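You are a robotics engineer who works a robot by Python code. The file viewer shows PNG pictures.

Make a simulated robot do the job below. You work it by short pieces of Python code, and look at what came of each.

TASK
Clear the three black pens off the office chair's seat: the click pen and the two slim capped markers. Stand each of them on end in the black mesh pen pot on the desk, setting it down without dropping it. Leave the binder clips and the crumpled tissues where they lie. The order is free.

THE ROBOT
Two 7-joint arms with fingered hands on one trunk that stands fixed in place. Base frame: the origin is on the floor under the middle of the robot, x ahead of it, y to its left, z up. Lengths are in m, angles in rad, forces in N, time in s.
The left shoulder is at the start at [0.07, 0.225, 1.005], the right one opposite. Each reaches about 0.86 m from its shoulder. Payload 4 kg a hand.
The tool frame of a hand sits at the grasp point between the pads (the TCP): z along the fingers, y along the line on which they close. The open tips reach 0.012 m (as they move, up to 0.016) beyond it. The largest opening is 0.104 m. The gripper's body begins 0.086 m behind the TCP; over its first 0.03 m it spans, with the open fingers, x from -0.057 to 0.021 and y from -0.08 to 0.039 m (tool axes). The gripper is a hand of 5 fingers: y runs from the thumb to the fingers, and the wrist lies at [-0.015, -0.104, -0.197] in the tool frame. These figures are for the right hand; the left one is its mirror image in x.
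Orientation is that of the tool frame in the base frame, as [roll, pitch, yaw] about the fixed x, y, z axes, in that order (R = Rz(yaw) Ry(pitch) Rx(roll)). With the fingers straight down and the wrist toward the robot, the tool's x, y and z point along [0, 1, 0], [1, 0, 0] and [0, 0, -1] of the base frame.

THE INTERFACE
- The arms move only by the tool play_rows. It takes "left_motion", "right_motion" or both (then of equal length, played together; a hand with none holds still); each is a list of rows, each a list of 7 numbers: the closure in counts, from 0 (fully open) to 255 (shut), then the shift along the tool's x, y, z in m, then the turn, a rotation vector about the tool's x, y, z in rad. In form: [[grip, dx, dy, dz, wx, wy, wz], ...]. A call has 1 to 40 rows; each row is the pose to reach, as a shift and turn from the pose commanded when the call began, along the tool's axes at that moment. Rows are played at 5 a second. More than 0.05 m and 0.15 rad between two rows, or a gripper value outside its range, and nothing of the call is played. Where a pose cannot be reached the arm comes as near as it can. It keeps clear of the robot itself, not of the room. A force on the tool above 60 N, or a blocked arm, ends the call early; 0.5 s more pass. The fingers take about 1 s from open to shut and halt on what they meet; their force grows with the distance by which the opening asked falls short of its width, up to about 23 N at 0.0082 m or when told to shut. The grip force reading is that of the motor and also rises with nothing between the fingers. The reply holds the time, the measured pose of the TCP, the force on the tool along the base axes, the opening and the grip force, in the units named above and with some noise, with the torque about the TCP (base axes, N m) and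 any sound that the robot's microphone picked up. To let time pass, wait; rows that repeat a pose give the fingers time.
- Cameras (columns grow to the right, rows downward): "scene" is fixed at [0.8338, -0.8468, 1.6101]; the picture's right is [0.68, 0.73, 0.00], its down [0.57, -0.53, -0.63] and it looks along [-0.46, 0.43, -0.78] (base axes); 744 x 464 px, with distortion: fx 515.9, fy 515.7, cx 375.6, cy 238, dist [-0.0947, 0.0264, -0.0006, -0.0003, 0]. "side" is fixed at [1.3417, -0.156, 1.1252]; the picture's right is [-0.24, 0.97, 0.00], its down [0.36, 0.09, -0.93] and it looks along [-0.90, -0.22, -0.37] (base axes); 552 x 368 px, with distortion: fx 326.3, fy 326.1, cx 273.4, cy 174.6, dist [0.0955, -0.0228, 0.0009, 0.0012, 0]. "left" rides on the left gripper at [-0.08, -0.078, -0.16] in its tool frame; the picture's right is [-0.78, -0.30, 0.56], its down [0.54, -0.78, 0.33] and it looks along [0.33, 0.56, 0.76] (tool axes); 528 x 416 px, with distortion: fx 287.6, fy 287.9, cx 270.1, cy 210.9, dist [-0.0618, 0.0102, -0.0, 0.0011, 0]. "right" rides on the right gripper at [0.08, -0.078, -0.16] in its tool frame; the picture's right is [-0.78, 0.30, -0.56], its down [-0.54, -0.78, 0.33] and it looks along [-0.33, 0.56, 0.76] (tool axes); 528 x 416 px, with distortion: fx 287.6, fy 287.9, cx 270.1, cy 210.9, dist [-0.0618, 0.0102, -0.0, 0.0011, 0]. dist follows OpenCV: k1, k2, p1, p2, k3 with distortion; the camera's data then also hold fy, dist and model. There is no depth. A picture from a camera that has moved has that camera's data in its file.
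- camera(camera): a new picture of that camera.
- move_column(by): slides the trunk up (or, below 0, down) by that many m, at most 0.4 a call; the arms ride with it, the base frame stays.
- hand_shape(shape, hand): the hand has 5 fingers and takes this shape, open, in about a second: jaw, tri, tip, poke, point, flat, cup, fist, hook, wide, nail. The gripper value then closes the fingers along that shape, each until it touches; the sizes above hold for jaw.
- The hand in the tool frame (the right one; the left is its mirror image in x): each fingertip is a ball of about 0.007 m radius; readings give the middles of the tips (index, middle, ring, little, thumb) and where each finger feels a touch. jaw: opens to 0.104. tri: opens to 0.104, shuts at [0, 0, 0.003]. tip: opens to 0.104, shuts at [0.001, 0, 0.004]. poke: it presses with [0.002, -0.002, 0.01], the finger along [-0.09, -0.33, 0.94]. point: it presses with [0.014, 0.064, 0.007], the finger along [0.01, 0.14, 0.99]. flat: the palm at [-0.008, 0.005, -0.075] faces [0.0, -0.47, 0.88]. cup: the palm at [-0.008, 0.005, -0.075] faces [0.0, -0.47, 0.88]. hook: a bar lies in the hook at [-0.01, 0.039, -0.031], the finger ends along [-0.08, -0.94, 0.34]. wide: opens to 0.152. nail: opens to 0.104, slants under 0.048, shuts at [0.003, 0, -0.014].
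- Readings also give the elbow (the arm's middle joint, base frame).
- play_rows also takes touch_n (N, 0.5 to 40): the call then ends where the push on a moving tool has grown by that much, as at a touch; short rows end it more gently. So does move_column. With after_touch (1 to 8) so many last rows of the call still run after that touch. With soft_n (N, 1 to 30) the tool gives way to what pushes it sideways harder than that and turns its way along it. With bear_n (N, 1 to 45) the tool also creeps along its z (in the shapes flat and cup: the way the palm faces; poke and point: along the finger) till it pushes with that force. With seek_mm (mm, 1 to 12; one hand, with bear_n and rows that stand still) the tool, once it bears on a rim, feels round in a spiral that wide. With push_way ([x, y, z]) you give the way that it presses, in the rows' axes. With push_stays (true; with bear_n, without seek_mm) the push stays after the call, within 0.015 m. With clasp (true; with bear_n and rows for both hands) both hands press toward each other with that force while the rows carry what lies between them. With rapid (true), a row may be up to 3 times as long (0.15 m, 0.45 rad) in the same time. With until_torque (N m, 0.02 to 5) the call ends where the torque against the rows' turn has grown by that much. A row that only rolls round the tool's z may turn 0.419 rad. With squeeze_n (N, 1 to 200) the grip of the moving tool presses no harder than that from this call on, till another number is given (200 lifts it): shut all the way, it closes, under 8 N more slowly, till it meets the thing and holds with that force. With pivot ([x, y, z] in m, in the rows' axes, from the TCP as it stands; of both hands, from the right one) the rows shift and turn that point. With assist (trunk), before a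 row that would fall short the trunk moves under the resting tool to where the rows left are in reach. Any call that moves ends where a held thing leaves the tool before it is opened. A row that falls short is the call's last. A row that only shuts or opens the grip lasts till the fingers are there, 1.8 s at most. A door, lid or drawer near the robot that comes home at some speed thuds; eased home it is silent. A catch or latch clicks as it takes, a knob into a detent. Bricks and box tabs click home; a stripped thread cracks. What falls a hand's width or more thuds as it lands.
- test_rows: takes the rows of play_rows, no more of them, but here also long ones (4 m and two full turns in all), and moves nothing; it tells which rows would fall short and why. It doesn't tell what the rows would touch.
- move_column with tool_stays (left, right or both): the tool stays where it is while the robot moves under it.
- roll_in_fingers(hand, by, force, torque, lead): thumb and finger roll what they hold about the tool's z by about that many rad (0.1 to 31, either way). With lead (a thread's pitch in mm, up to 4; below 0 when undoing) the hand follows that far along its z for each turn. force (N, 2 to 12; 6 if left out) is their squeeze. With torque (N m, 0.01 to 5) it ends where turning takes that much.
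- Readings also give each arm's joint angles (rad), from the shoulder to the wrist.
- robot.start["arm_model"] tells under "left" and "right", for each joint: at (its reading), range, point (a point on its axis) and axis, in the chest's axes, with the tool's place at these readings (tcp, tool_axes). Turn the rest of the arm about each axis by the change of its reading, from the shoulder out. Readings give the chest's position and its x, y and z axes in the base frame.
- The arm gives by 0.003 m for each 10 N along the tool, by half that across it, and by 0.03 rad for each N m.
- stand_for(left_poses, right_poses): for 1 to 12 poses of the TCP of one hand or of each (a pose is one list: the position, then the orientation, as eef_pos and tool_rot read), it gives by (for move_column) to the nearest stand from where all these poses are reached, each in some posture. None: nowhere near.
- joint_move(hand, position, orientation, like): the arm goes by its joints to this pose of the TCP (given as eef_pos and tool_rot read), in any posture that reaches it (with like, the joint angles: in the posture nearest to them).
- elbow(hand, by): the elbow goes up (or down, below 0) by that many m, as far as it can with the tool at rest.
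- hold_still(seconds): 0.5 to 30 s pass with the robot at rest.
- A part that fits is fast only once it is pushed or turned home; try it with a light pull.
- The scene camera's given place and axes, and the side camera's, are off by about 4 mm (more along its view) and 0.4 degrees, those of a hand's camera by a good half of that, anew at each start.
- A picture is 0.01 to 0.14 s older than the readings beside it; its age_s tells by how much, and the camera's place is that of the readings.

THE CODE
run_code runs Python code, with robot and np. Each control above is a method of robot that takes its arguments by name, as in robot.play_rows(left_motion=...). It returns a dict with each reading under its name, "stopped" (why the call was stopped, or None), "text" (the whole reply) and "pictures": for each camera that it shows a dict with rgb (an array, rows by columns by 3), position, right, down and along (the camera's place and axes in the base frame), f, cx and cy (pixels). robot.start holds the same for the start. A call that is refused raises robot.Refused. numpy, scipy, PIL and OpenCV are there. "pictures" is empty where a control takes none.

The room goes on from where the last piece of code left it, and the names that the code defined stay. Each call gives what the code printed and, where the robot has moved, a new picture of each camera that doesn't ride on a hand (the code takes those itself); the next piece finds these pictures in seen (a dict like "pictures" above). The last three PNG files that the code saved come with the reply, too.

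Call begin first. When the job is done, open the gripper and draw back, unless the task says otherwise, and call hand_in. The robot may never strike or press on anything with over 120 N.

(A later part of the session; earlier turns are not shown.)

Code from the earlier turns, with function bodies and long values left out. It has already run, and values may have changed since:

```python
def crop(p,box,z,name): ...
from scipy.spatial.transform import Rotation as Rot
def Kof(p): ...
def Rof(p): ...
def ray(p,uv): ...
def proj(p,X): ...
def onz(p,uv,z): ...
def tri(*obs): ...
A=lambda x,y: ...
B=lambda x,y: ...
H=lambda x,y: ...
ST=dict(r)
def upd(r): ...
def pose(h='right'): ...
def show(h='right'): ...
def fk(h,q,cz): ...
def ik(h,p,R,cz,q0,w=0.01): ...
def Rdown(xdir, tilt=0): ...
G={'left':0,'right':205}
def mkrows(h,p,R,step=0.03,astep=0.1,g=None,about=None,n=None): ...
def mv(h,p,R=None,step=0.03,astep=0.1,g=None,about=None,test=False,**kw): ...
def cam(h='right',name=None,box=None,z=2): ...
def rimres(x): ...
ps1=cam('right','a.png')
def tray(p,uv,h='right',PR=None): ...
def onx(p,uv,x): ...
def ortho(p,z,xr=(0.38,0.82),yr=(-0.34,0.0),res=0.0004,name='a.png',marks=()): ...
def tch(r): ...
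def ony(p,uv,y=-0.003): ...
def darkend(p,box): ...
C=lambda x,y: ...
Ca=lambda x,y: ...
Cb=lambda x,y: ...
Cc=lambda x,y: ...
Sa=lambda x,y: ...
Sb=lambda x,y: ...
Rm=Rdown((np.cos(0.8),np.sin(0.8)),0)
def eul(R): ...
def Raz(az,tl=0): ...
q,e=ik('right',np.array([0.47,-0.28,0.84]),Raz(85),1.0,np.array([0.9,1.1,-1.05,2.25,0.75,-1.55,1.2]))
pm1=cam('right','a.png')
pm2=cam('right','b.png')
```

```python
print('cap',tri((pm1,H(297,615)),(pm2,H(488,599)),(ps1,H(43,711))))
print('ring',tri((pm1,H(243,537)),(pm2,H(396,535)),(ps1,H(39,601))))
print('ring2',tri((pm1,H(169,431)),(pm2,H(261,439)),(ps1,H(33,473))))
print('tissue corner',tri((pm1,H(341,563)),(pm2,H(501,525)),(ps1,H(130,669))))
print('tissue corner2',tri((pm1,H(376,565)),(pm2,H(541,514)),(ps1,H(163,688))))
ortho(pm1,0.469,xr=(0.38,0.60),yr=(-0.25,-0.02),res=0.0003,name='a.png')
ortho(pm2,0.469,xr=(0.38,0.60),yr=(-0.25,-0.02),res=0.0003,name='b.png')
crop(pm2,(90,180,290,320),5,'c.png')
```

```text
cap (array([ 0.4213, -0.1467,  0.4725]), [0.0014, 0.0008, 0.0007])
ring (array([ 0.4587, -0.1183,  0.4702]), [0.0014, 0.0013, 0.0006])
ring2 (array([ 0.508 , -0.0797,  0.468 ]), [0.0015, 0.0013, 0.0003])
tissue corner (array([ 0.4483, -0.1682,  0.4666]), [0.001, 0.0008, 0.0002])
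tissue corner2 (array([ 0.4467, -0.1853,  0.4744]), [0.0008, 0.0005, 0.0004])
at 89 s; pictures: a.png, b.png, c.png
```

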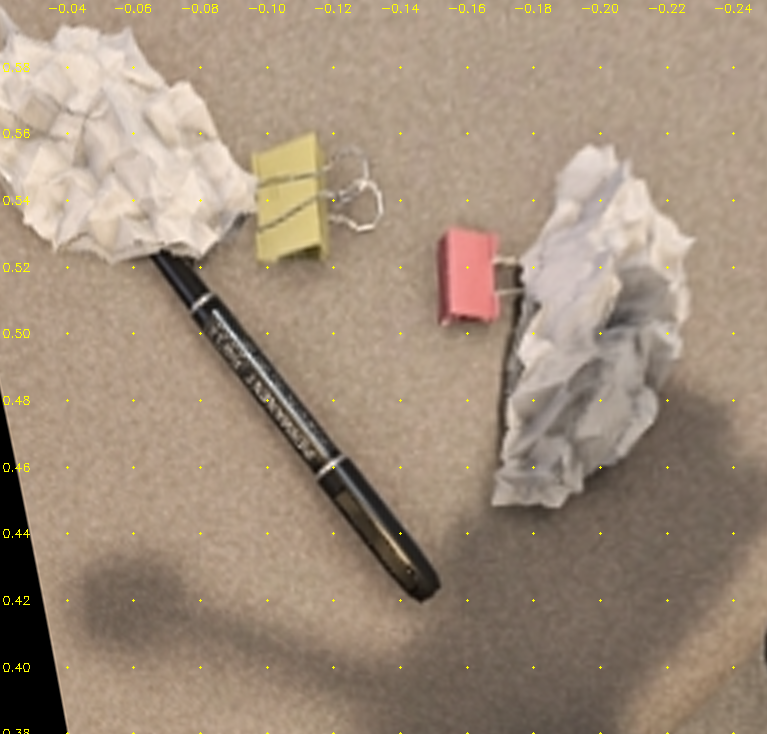

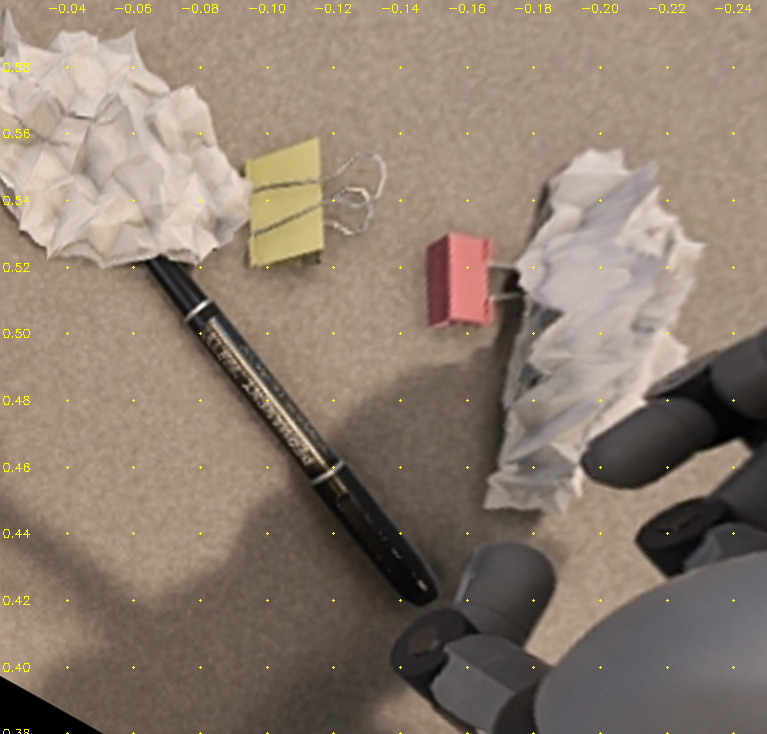

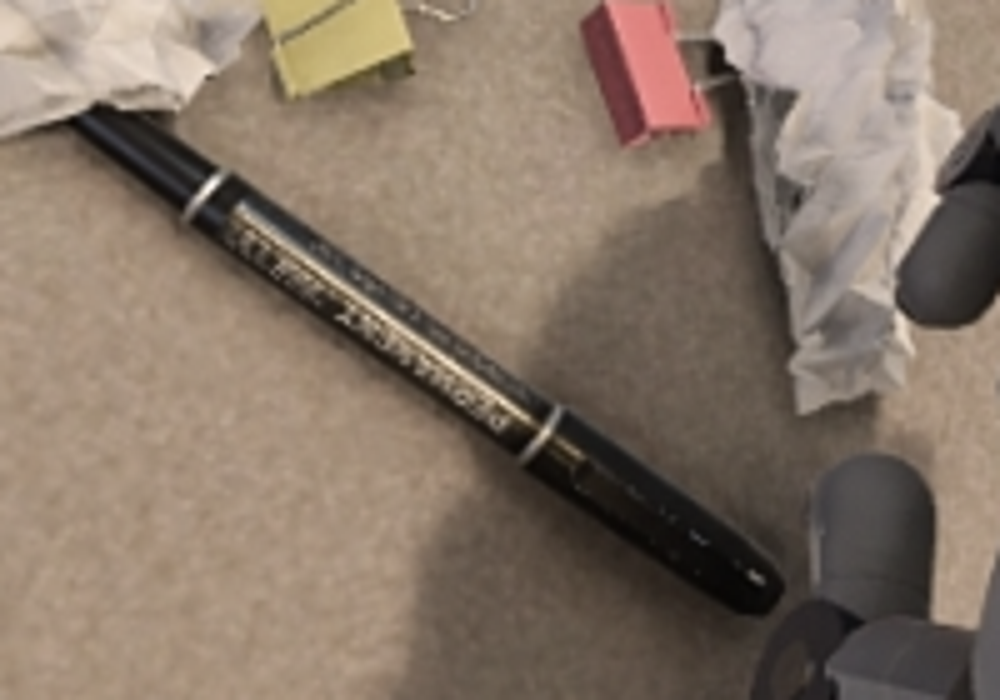

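```python
r=mv('right',(0.433,-0.138,0.476),Raz(45),step=0.006,g=200,touch_n=3);tch(r)
p=cam('right','a.png',(100,150,380,350),4)
ortho(p,0.470,xr=(0.40,0.54),yr=(-0.20,-0.05),res=0.0002,name='b.png',marks=[(pose()[0]+pose()[1]@np.array(t))[:2].tolist()+[0.007] for t in (ST['right_fingertips'][0],ST['right_fingertips'][4])])
sdn=cam('side','c.png',(320,165,420,285),8)
```

```text
t 91.7 stop None pos [0.4325, -0.1383, 0.4772] rot [-3.139, 0.0, 0.784] F [0.7, 0.5, 0.5] M [-0.01, 0.02, 0.01] open 0.0213 gf 0.1 
  q [0.51, 0.459, -1.309, 1.71, 0.023, -1.695, 1.977] elb [0.2216, -0.3549, 0.7331] chest 0.9964 tips [0.002, 0.0176, -0.0131] [0.0037, -0.0191, -0.0147]
   touch None meanF None sound []
at 92 s; pictures: scene, side, a.png, b.png, c.png
```

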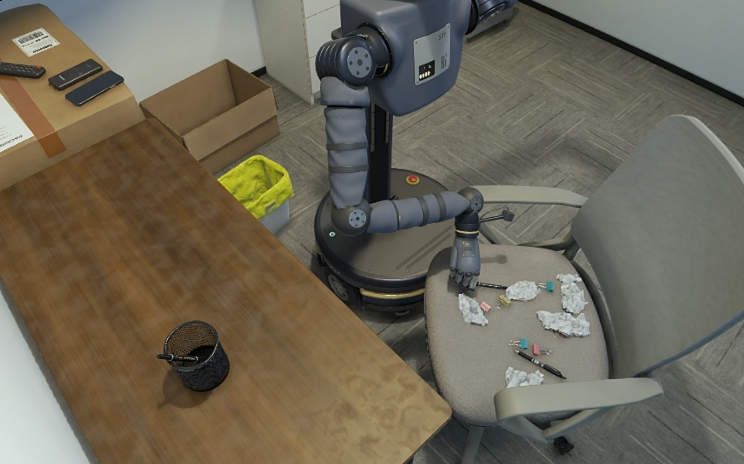

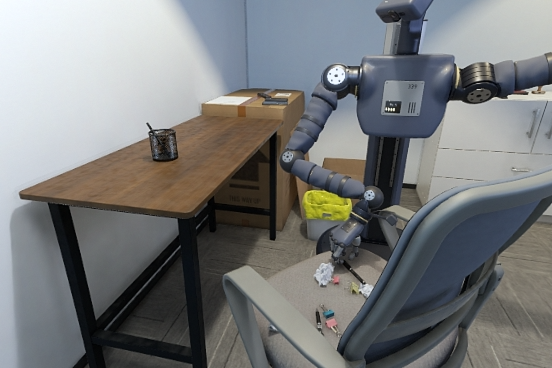

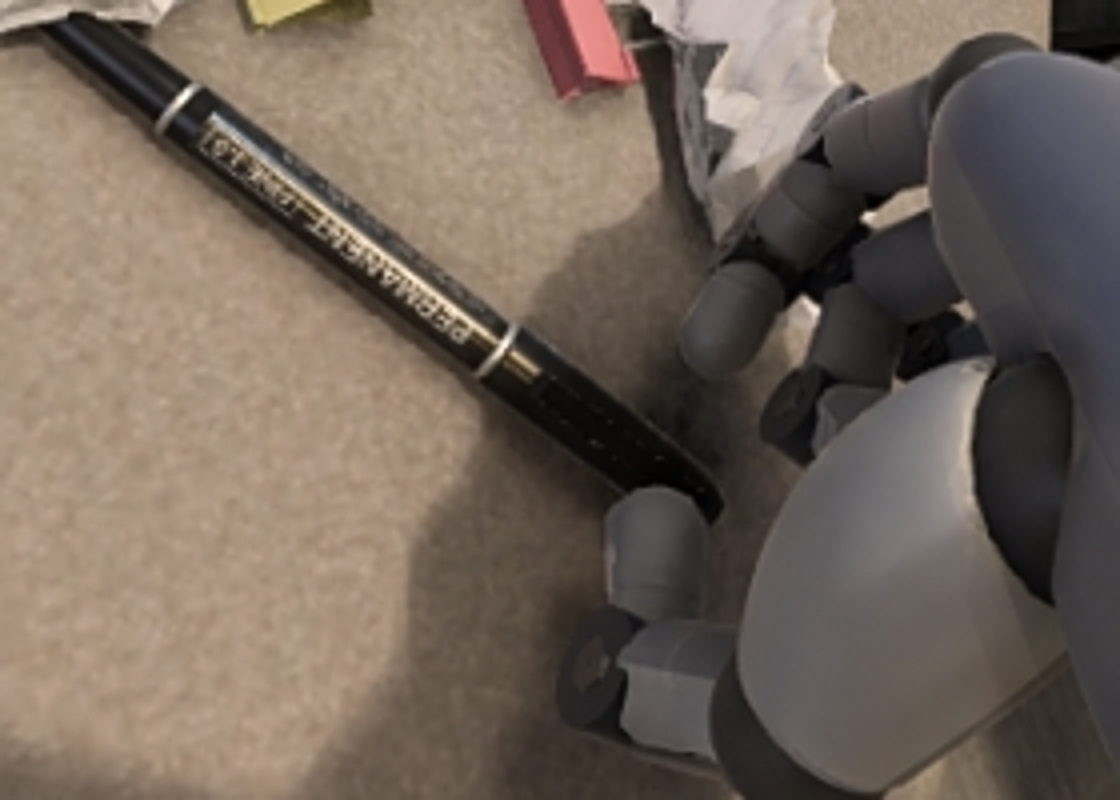

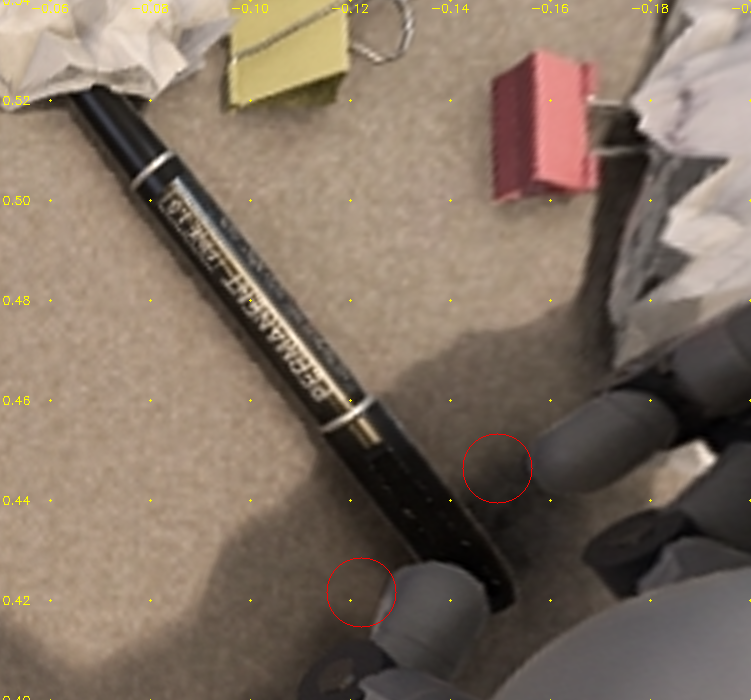

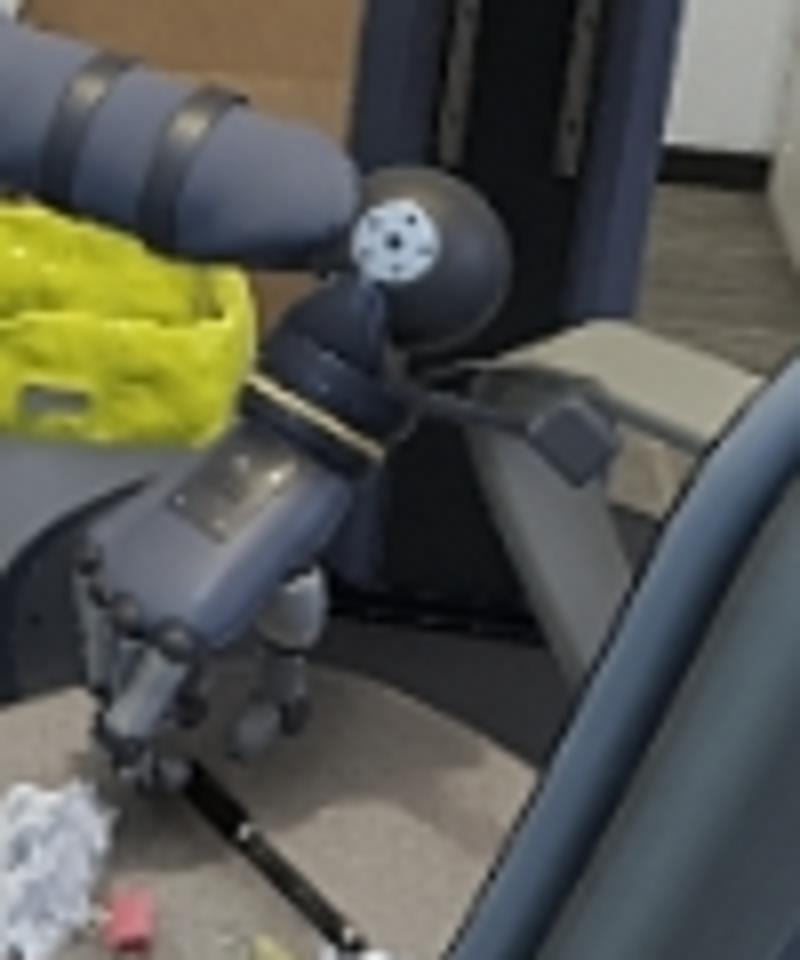

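```python
r=mv('right',(0.4335,-0.1392,0.464),Raz(45),step=0.003,touch_n=2);tch(r)
r=upd(robot.play_rows(right_motion=[[200,0,0,0,0,0,0]]*6,bear_n=3));show();tch(r)
p=cam('right','a.png',(100,150,380,350),4)
sdn=cam('side','c.png',(320,165,420,285),8)
```

```text
t 93.0 stop None pos [0.4341, -0.1386, 0.4643] rot [-3.141, 0.001, 0.784] F [-1.0, 0.0, -0.6] M [0.04, -0.02, -0.02] open 0.0213 gf 0.0 
  q [0.499, 0.449, -1.312, 1.665, 0.01, -1.658, 1.983] elb [0.22, -0.3539, 0.7313] chest 0.9964 tips [0.002, 0.0176, -0.0131] [0.0037, -0.0191, -0.0147]
   touch None meanF None sound []
t 94.7 stop None pos [0.4346, -0.1388, 0.4579] rot [-3.141, 0.0, 0.784] F [0.4, 0.5, 2.9] M [-0.01, 0.0, 0.01] open 0.0221 gf 0.0 
  q [0.494, 0.442, -1.314, 1.642, 0.003, -1.641, 1.986] elb [0.2196, -0.3494, 0.7296] chest 0.9965 tips [0.0021, 0.0184, -0.0141] [0.0037, -0.0191, -0.0147]
   touch [[0.0056, 0.0144, -0.0067], None, None, None, [0.0032, -0.0187, -0.007]] meanF [-0.03, 0.02, 0.7] sound []
at 95 s; pictures: scene, side, a.png, c.png
```

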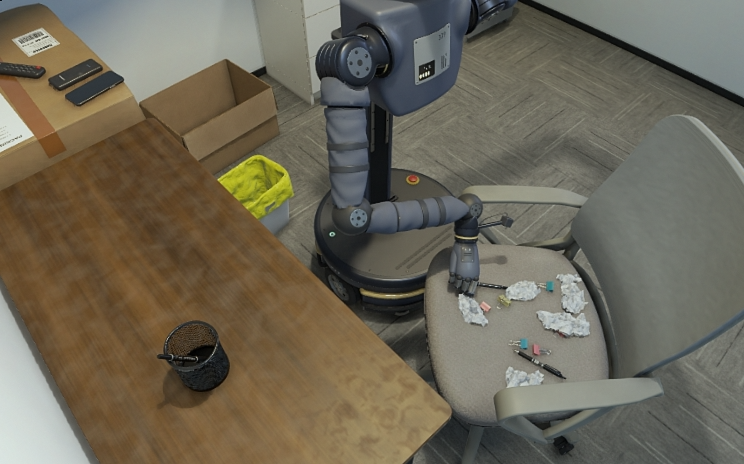

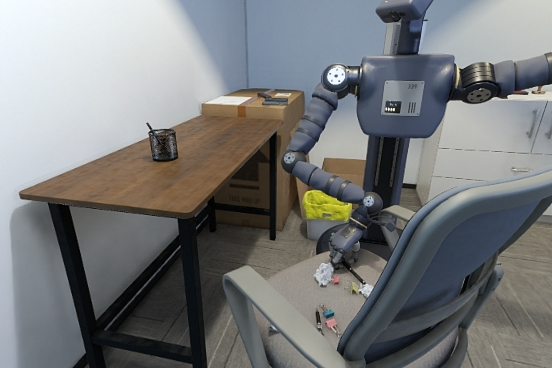

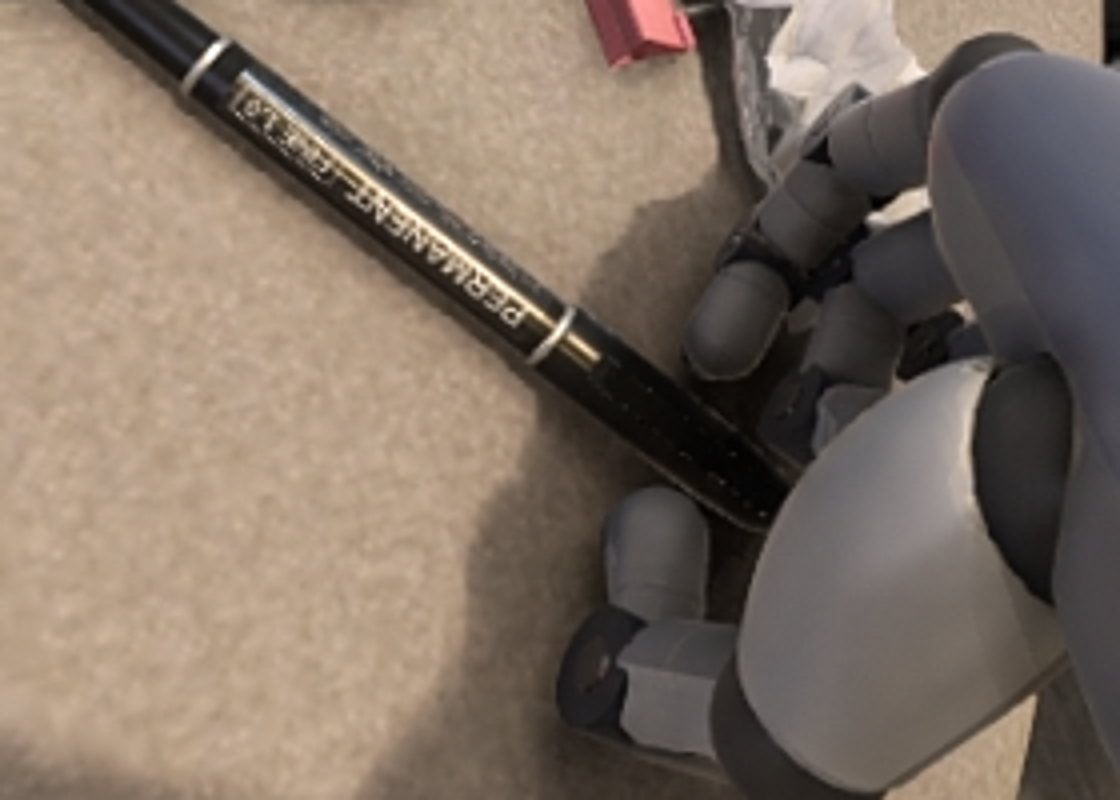

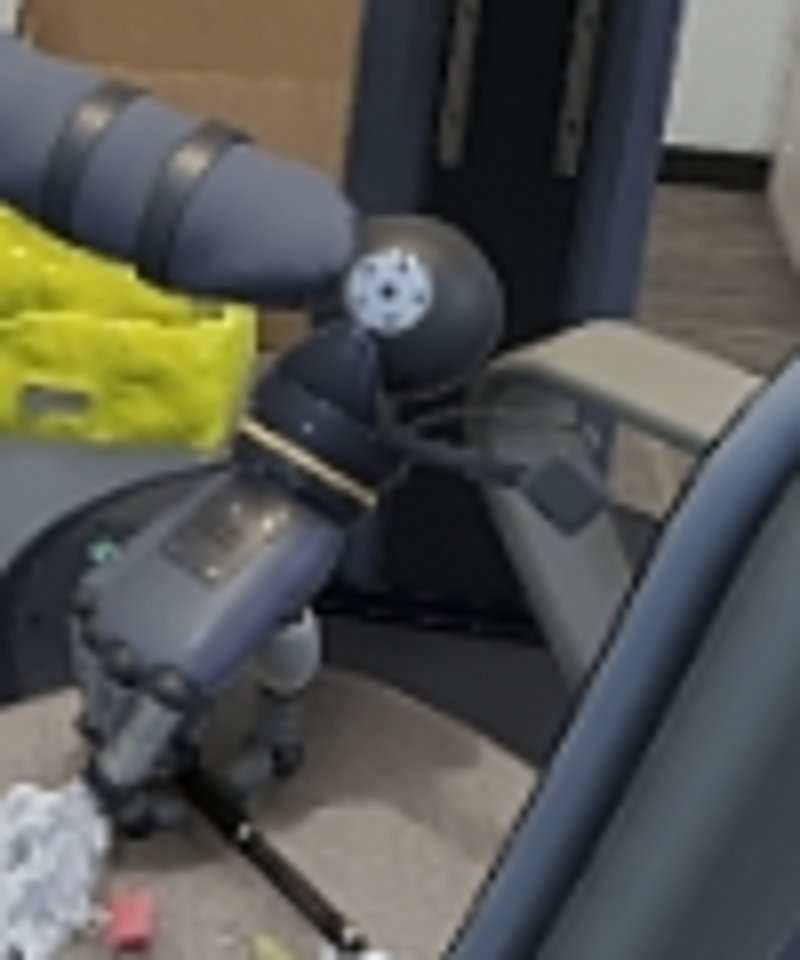

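```python
r=upd(robot.play_rows(right_motion=[[255,0,0,0,0,0,0]]*6,bear_n=3,squeeze_n=5));show();tch(r);G['right']=255
p=cam('right','a.png',(30,80,380,350),3)
```

```text
t 96.4 stop None pos [0.4334, -0.1391, 0.4567] rot [3.141, -0.002, 0.786] F [0.4, -1.3, 2.9] M [-0.01, -0.07, -0.04] open 0.0092 gf 5.2 
  q [0.494, 0.44, -1.314, 1.639, 0.003, -1.639, 1.986] elb [0.2196, -0.3494, 0.7296] chest 0.9965 tips [0.0037, 0.0109, -0.0133] [0.0034, -0.0134, -0.0161]
   touch [[0.0052, 0.0098, -0.0109], None, None, None, [0.0014, -0.007, -0.0153]] meanF [0.51, -0.45, 2.67] sound []
at 96 s; pictures: scene, side, a.png
```

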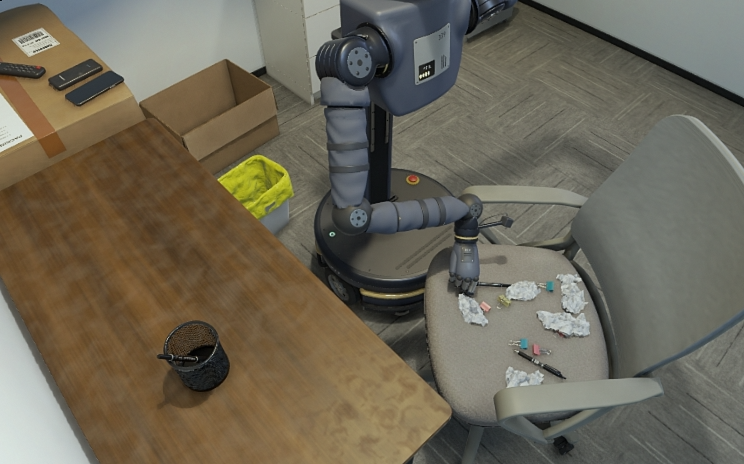

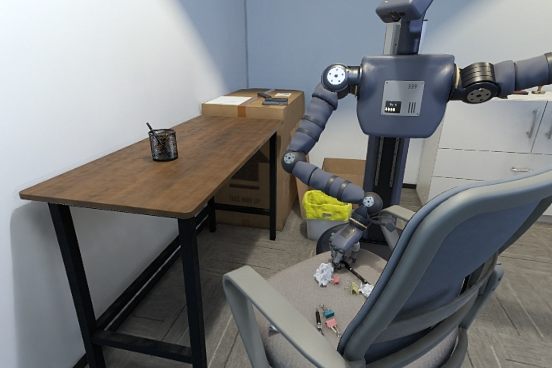

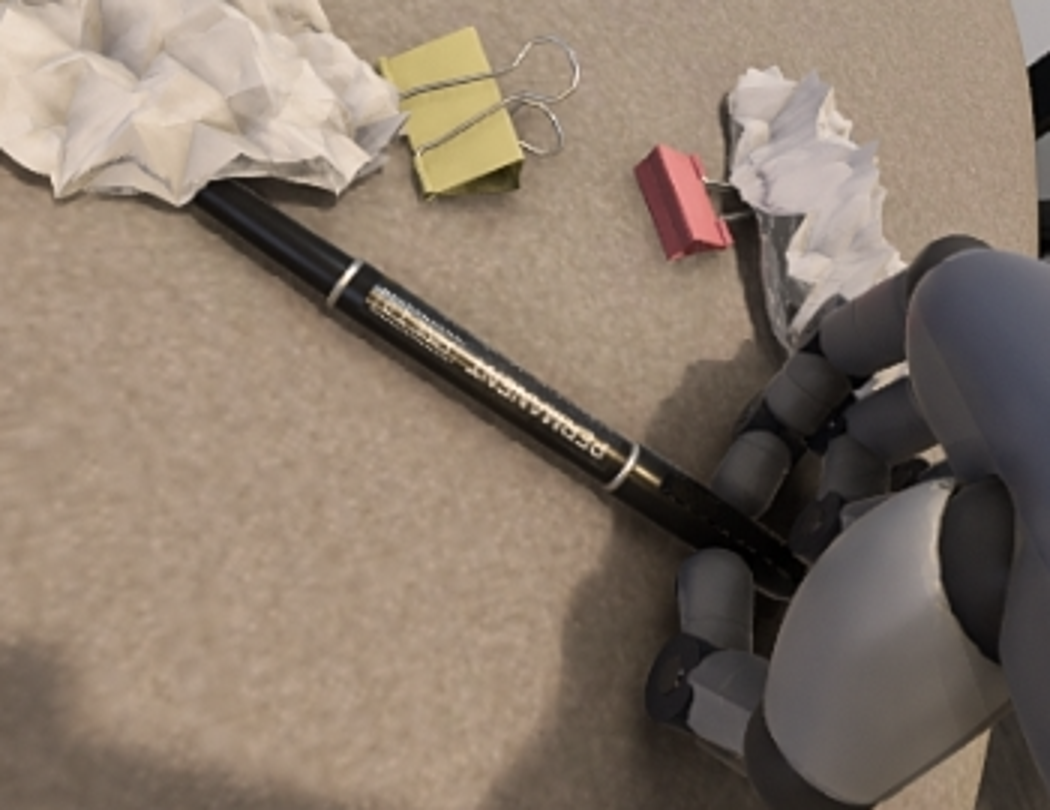

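```python
rows=[[255,0,0,-0.002,0,0,0],[255,0,0,-0.004,0,0,0]]+[[255,-0.003*i,0,-0.004-0.0005*i,0,0,0] for i in range(1,7)]
r=upd(robot.play_rows(right_motion=rows));show();tch(r)
p=cam('right','a.png',(30,80,380,350),3)
```

```text
t 98.3 stop None pos [0.4208, -0.1518, 0.4638] rot [-3.141, -0.002, 0.786] F [-0.2, 0.7, -0.6] M [-0.03, 0.04, -0.01] open 0.0073 gf 5.0 
  q [0.469, 0.49, -1.309, 1.71, -0.003, -1.656, 1.991] elb [0.2118, -0.3612, 0.7318] chest 0.9964 tips [0.0046, 0.0101, -0.0133] [0.0029, -0.0128, -0.0152]
   touch [[0.0039, 0.0056, -0.0132], None, None, None, [0.002, -0.007, -0.0143]] meanF None sound []
at 98 s; pictures: scene, side, a.png
```

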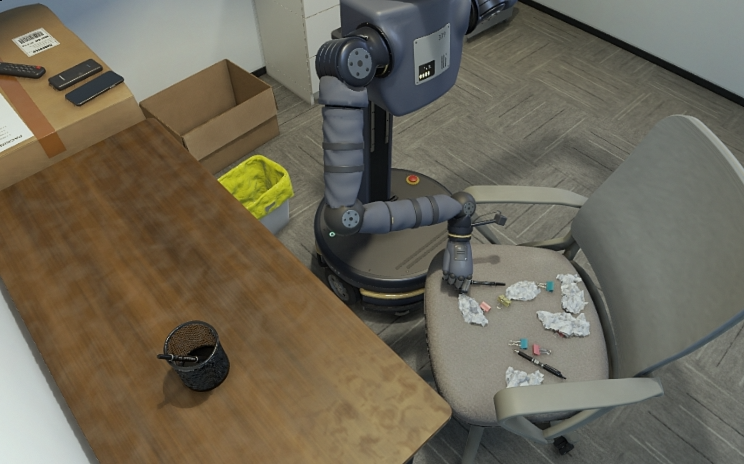

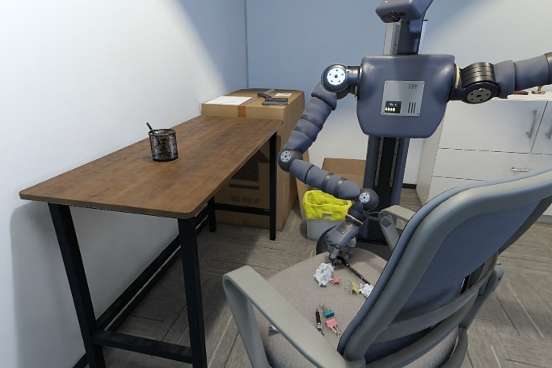

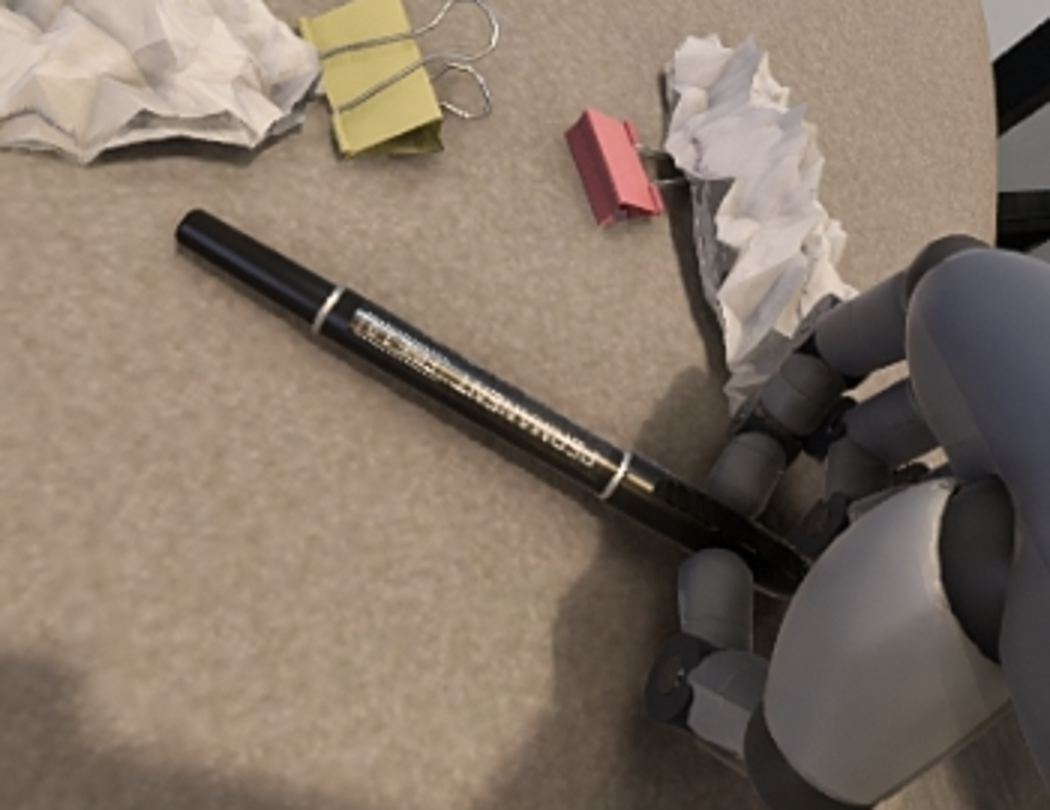

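```python
r=upd(robot.play_rows(right_motion=[[255,0,0,-0.008*i,0,0,0] for i in range(1,9)]));show();tch(r)
r=mv('right',(0.44,-0.20,0.64),Raz(65),step=0.015,astep=0.05);tch(r)
r=mv('right',(0.47,-0.32,0.86),Raz(88,-0.25),step=0.02,astep=0.05);tch(r)
p=cam('right','a.png',(30,80,380,350),3)
mv('right',(0.38,-0.62,0.98),Raz(90,-0.95),test=True)
q=np.array(ST['right_joint angles']);p0,Rr=pose()
for u in np.linspace(0,1,6):
    q,e=ik('right',p0+(np.array([0.38,-0.62,0.98])-p0)*u,Raz(90,-0.25-0.7*u),1.0,q);print(q.round(2),round(e,3),fk('right',q,1.0)[2][3])
for P in [(0.36,-0.7,0.98),(0.335,-0.815,0.985),(0.335,-0.815,0.92),(0.335,-0.815,0.86)]:
    q,e=ik('right',np.array(P),Raz(90,-1.1),1.0,q);print(q.round(2),round(e,3),fk('right',q,1.0)[2][3])
```

```text
t 100.3 stop None pos [0.4221, -0.1509, 0.5275] rot [-3.141, 0.0, 0.786] F [0.3, -0.2, -0.6] M [0.0, 0.0, 0.0] open 0.0079 gf 5.2 
  q [0.522, 0.531, -1.265, 1.901, 0.058, -1.822, 1.941] elb [0.2234, -0.3755, 0.7421] chest 0.9964 tips [0.0031, 0.0098, -0.015] [0.0032, -0.0146, -0.0136]
   touch [[0.0042, 0.0043, -0.0148], None, None, None, [0.0031, -0.0079, -0.0144]] meanF None sound []
t 102.5 stop None pos [0.4378, -0.2003, 0.6412] rot [3.135, -0.001, 1.135] F [-0.9, -0.3, -0.3] M [0.02, 0.0, -0.02] open 0.0078 gf 4.6 
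  q [0.672, 0.836, -1.161, 2.241, 0.283, -1.721, 1.597] elb [0.2228, -0.4606, 0.8151] chest 0.9947 tips [0.0038, 0.0094, -0.014] [0.0029, -0.0139, -0.0154]
   touch [[0.0041, 0.0049, -0.0131], None, None, None, [0.0036, -0.008, -0.014]] meanF None sound []
t 105.6 stop None pos [0.4704, -0.3204, 0.8582] rot [-3.14, 0.248, 1.536] F [0.2, 0.5, 0.1] M [0.0, 0.02, -0.02] open 0.0078 gf 5.1 
  q [1.115, 1.176, -0.84, 2.265, 0.955, -1.723, 0.815] elb [0.204, -0.5233, 0.9494] chest 0.9981 tips [0.0038, 0.0094, -0.014] [0.0029, -0.0134, -0.0152]
   touch [[0.0042, 0.0051, -0.0142], None, None, None, [0.0025, -0.0073, -0.0141]] meanF None sound []
every row is in reach
right fingertips at the last pose, as now bent (base frame): [[0.39, -0.606, 0.986], [0.379, -0.578, 1.021], [0.376, -0.582, 1.038], [0.375, -0.584, 1.052], [0.368, -0.605, 0.987]]
[ 1.1   1.19 -0.84  2.27  0.96 -1.69  0.79] 0.0 [ 0.197  -0.526   0.9509]
[ 1.12  1.34 -0.81  2.29  0.98 -1.68  0.64] 0.0 [ 0.1553 -0.5432  0.9745]
[ 1.13  1.51 -0.8   2.29  0.98 -1.63  0.48] 0.0 [ 0.1083 -0.5532  0.9976]
[ 1.14  1.67 -0.81  2.27  0.96 -1.53  0.32] 0.0 [ 0.0596 -0.5546  1.0201]
[ 1.15  1.82 -0.84  2.23  0.92 -1.4   0.18] 0.0 [ 0.0143 -0.5483  1.0398]
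[ 1.16  1.95 -0.89  2.16  0.87 -1.25  0.04] 0.0 [-0.0227 -0.5374  1.0546]
[ 1.16  2.06 -1.06  2.05  0.72 -0.98 -0.02] 0.0 [-0.0545 -0.5242  1.0647]
[ 1.13  2.07 -1.11  1.67  0.92 -0.66 -0.32] 0.0 [-0.0542 -0.5235  1.0685]
[ 1.23  2.05 -1.34  1.71  0.68 -0.59 -0.11] 0.0 [-0.0551 -0.5269  1.0489]
[ 1.36  2.01 -1.58  1.7   0.44 -0.55  0.09] 0.0 [-0.0511 -0.5314  1.0261]
at 106 s; pictures: scene, side, a.png
```

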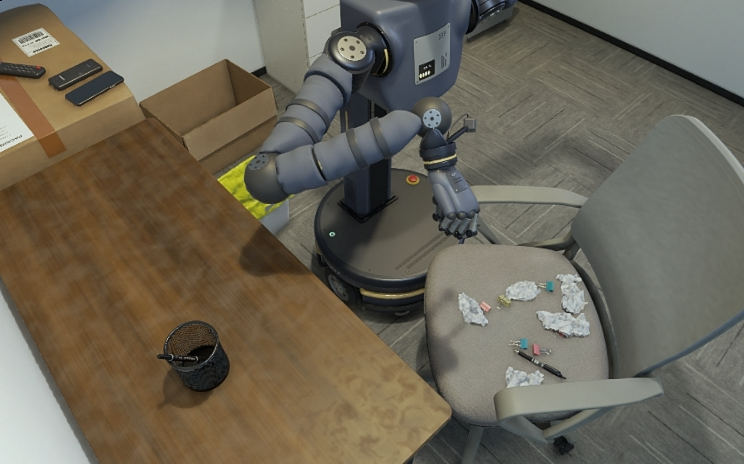

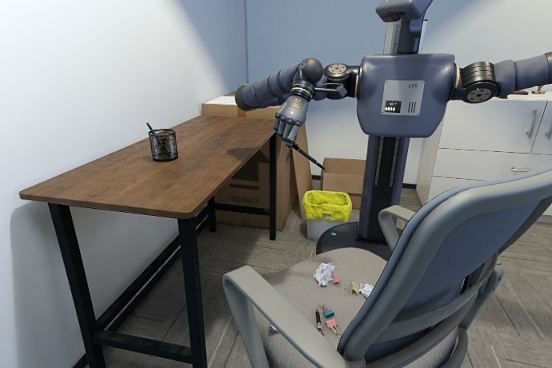

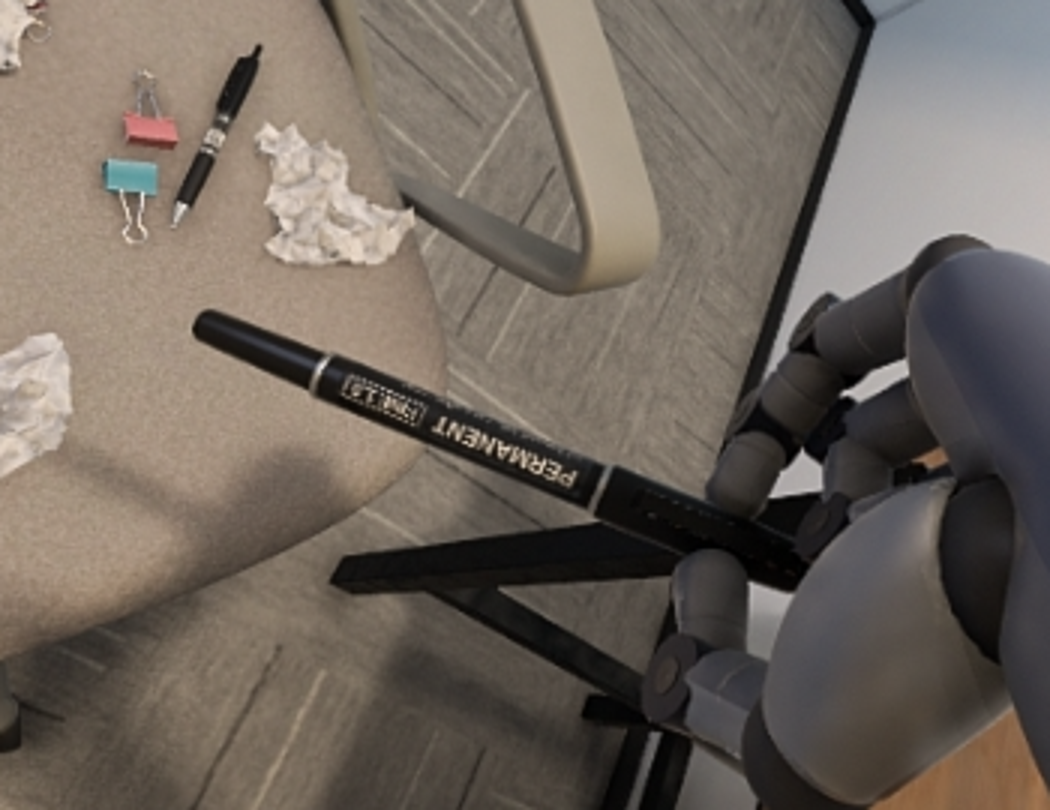

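```python
r=mv('right',(0.38,-0.62,0.99),Raz(90,-0.95),step=0.022,astep=0.06);tch(r)
r=mv('right',(0.345,-0.805,0.99),Raz(90,-1.1),step=0.022,astep=0.06);tch(r)
pb=cam('right','a.png',(0,60,380,350),3)
sdn=cam('side','b.png',(130,60,230,170),9)
scn=cam('scene','c.png',(140,250,270,400),6)
```

```text
t 109.3 stop None pos [0.3786, -0.6198, 0.9897] rot [-3.135, 0.953, 1.574] F [-0.2, 0.2, -0.7] M [-0.01, -0.02, -0.03] open 0.0069 gf 5.2 
  q [1.216, 1.918, -0.89, 2.154, 0.88, -1.302, -0.005] elb [-0.0165, -0.5399, 1.0457] chest 0.9977 tips [0.0033, 0.0103, -0.0129] [0.0039, -0.0129, -0.0146]
   touch [[0.0039, 0.0047, -0.0131], None, None, None, [0.0039, -0.0065, -0.0141]] meanF None sound []
t 111.7 stop None pos [0.3467, -0.8037, 0.9891] rot [3.133, 1.098, 1.562] F [0.9, -1.0, -0.5] M [-0.01, -0.03, -0.01] open 0.0078 gf 4.8 
  q [1.201, 2.028, -1.101, 1.693, 0.895, -0.747, -0.34] elb [-0.0484, -0.5292, 1.0547] chest 0.9982 tips [0.0044, 0.0091, -0.0136] [0.0035, -0.0135, -0.0154]
   touch [[0.0034, 0.0034, -0.0137], None, None, None, [0.0034, -0.0076, -0.0143]] meanF None sound []
at 112 s; pictures: scene, side, a.png, b.png, c.png
```

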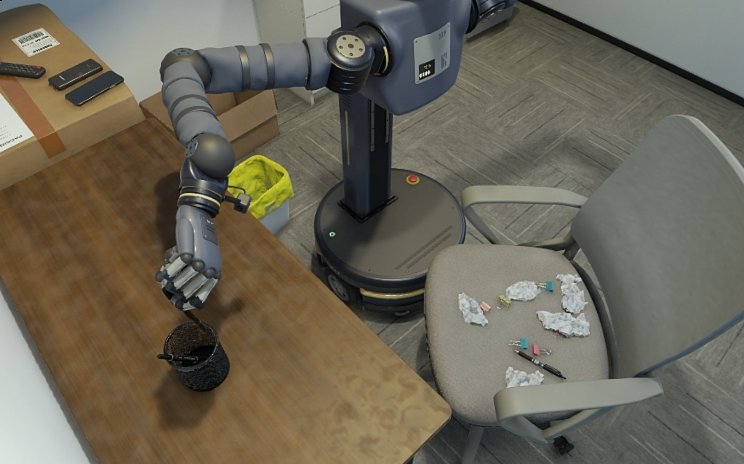

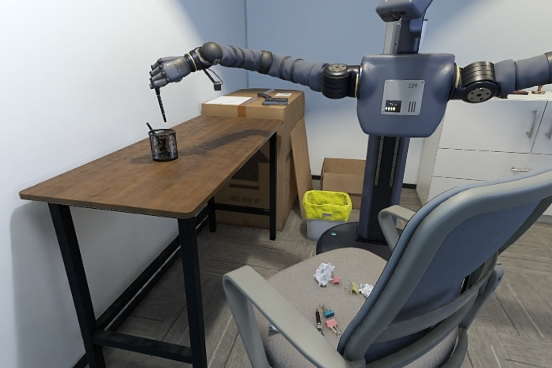

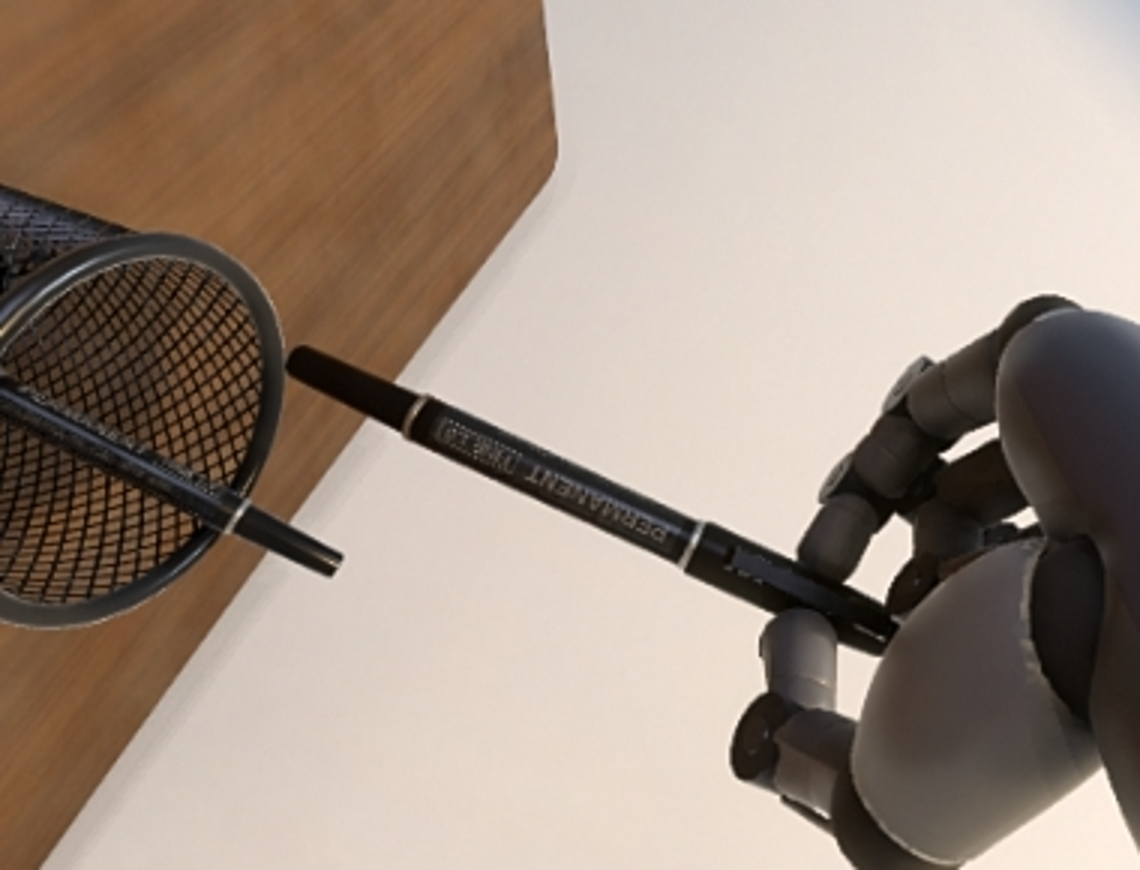

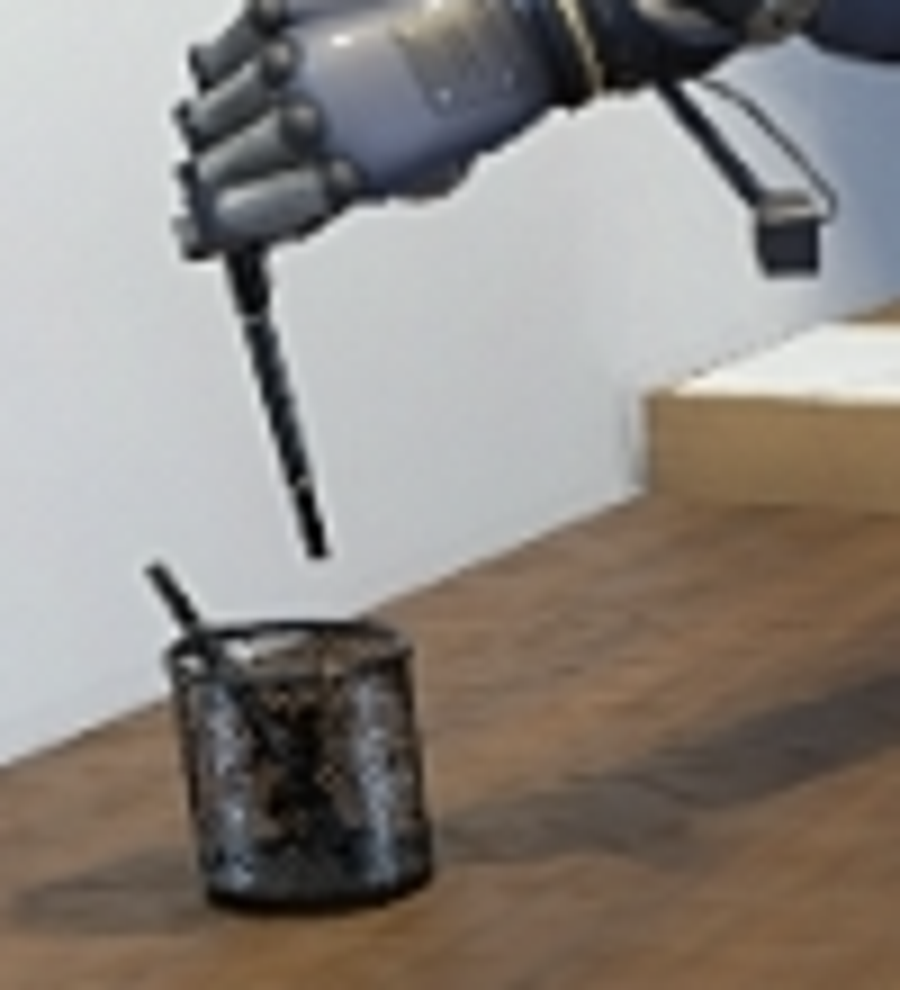

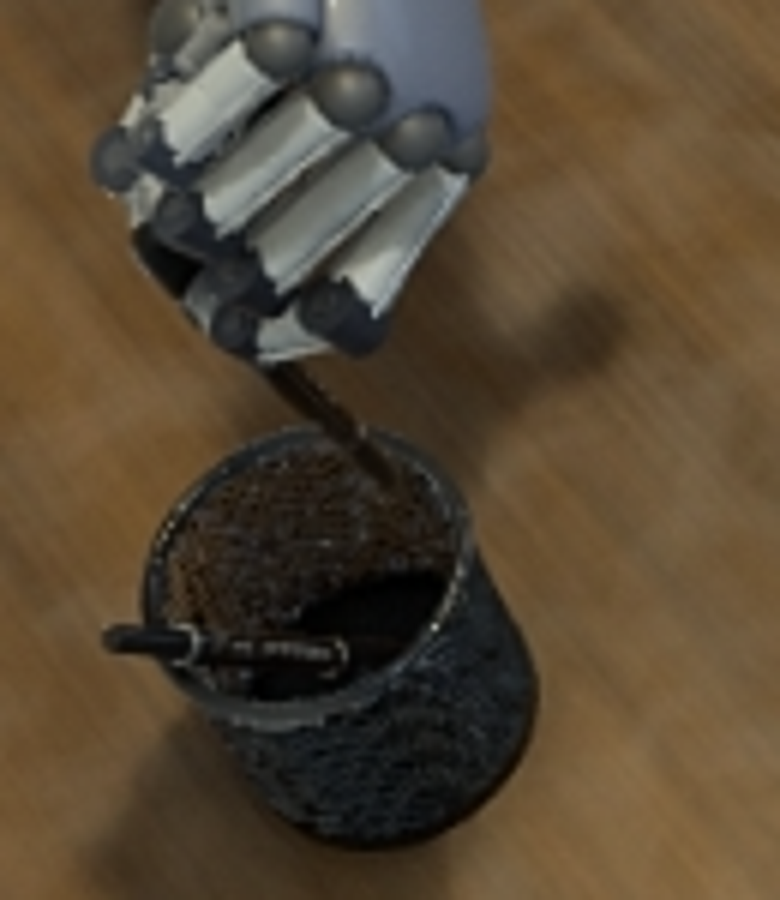

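```python
Ca=lambda x,y:(0+x/3-0.5,60+y/3-0.5)
E,e=tri((pb,Ca(290,360)),(sdn,Cb(319,556)),(scn,Cc(390,483)));print('E',E,e)
print('ring2',tri((pb,Ca(417,417)),(sdn,Cb(303,484))))
T1,e=tri((pb,Ca(338,565)),(sdn,Cb(152,567)),(scn,Cc(105,638)));print('top1',T1,e)
r1,e=tri((pb,Ca(236,516)),(scn,Cc(192,645)));print('ring1',r1,e)
print('bottom1',T1+(r1-T1)/np.linalg.norm(r1-T1)*0.14)
p0,Rr=pose();pin=p0+Rr@np.array([0.0035,-0.002,-0.014]);print('pinch',pin,'len',np.linalg.norm(E-pin),'tool',Rr.T@(E-p0))
```

```text
E [ 0.3492 -0.7763  0.8758] [0.0023, 0.0023, 0.0002]
ring2 (array([ 0.3488, -0.7802,  0.9034]), [0.0011, 0.0011])
top1 [ 0.3349 -0.8574  0.8659] [0.0022, 0.0014, 0.0029]
ring1 [ 0.3338 -0.8403  0.8417] [0.0006, 0.0006]
bottom1 [ 0.3295 -0.7767  0.7517]
pinch [ 0.3447 -0.7896  0.9924] len 0.11740151791803417 tool [0.1134 0.002  0.0272]
at 112 s; pictures: none, as the robot has not moved
```

```python
p0,Rr=pose();Et=Rr.T@(E-p0)
r=mv('right',(0.350,-0.785,0.868),Raz(90,-1.1),about=Et,step=0.005,astep=0.02)
p0,Rr=pose();print(p0+Rr@Et)
r=mv('right',(0.350,-0.785,0.756),None,about=Et,step=0.005,touch_n=2);tch(r)
p0,Rr=pose();print(p0+Rr@Et)
pb=cam('right','a.png',(0,60,380,350),3)
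scn=cam('scene','c.png',(140,250,270,400),6)
```

```text
t 113.0 stop None pos [0.3497, -0.8127, 0.9821] rot [3.134, 1.101, 1.562] F [1.0, -0.7, -0.4] M [0.01, -0.01, 0.02] open 0.0069 gf 5.2 
  q [1.197, 2.012, -1.121, 1.658, 0.888, -0.717, -0.34] elb [-0.0431, -0.5314, 1.0542] chest 0.9982 tips [0.0044, 0.0091, -0.0136] [0.0025, -0.0127, -0.0148]
[ 0.3521 -0.7856  0.8687]
t 118.0 stop None pos [0.3459, -0.8121, 0.8694] rot [3.138, 1.101, 1.566] F [-0.5, 0.6, -0.7] M [-0.02, 0.0, 0.05] open 0.007 gf 5.0 
  q [1.304, 1.998, -1.497, 1.702, 0.489, -0.576, 0.058] elb [-0.0437, -0.5339, 1.0261] chest 0.9941 tips [0.0044, 0.0091, -0.0136] [0.0039, -0.013, -0.0154]
   touch [[0.0035, 0.0046, -0.0135], None, None, None, [0.003, -0.0074, -0.0142]] meanF None sound []
[ 0.3481 -0.785   0.756 ]
at 118 s; pictures: scene, side, a.png, c.png
```

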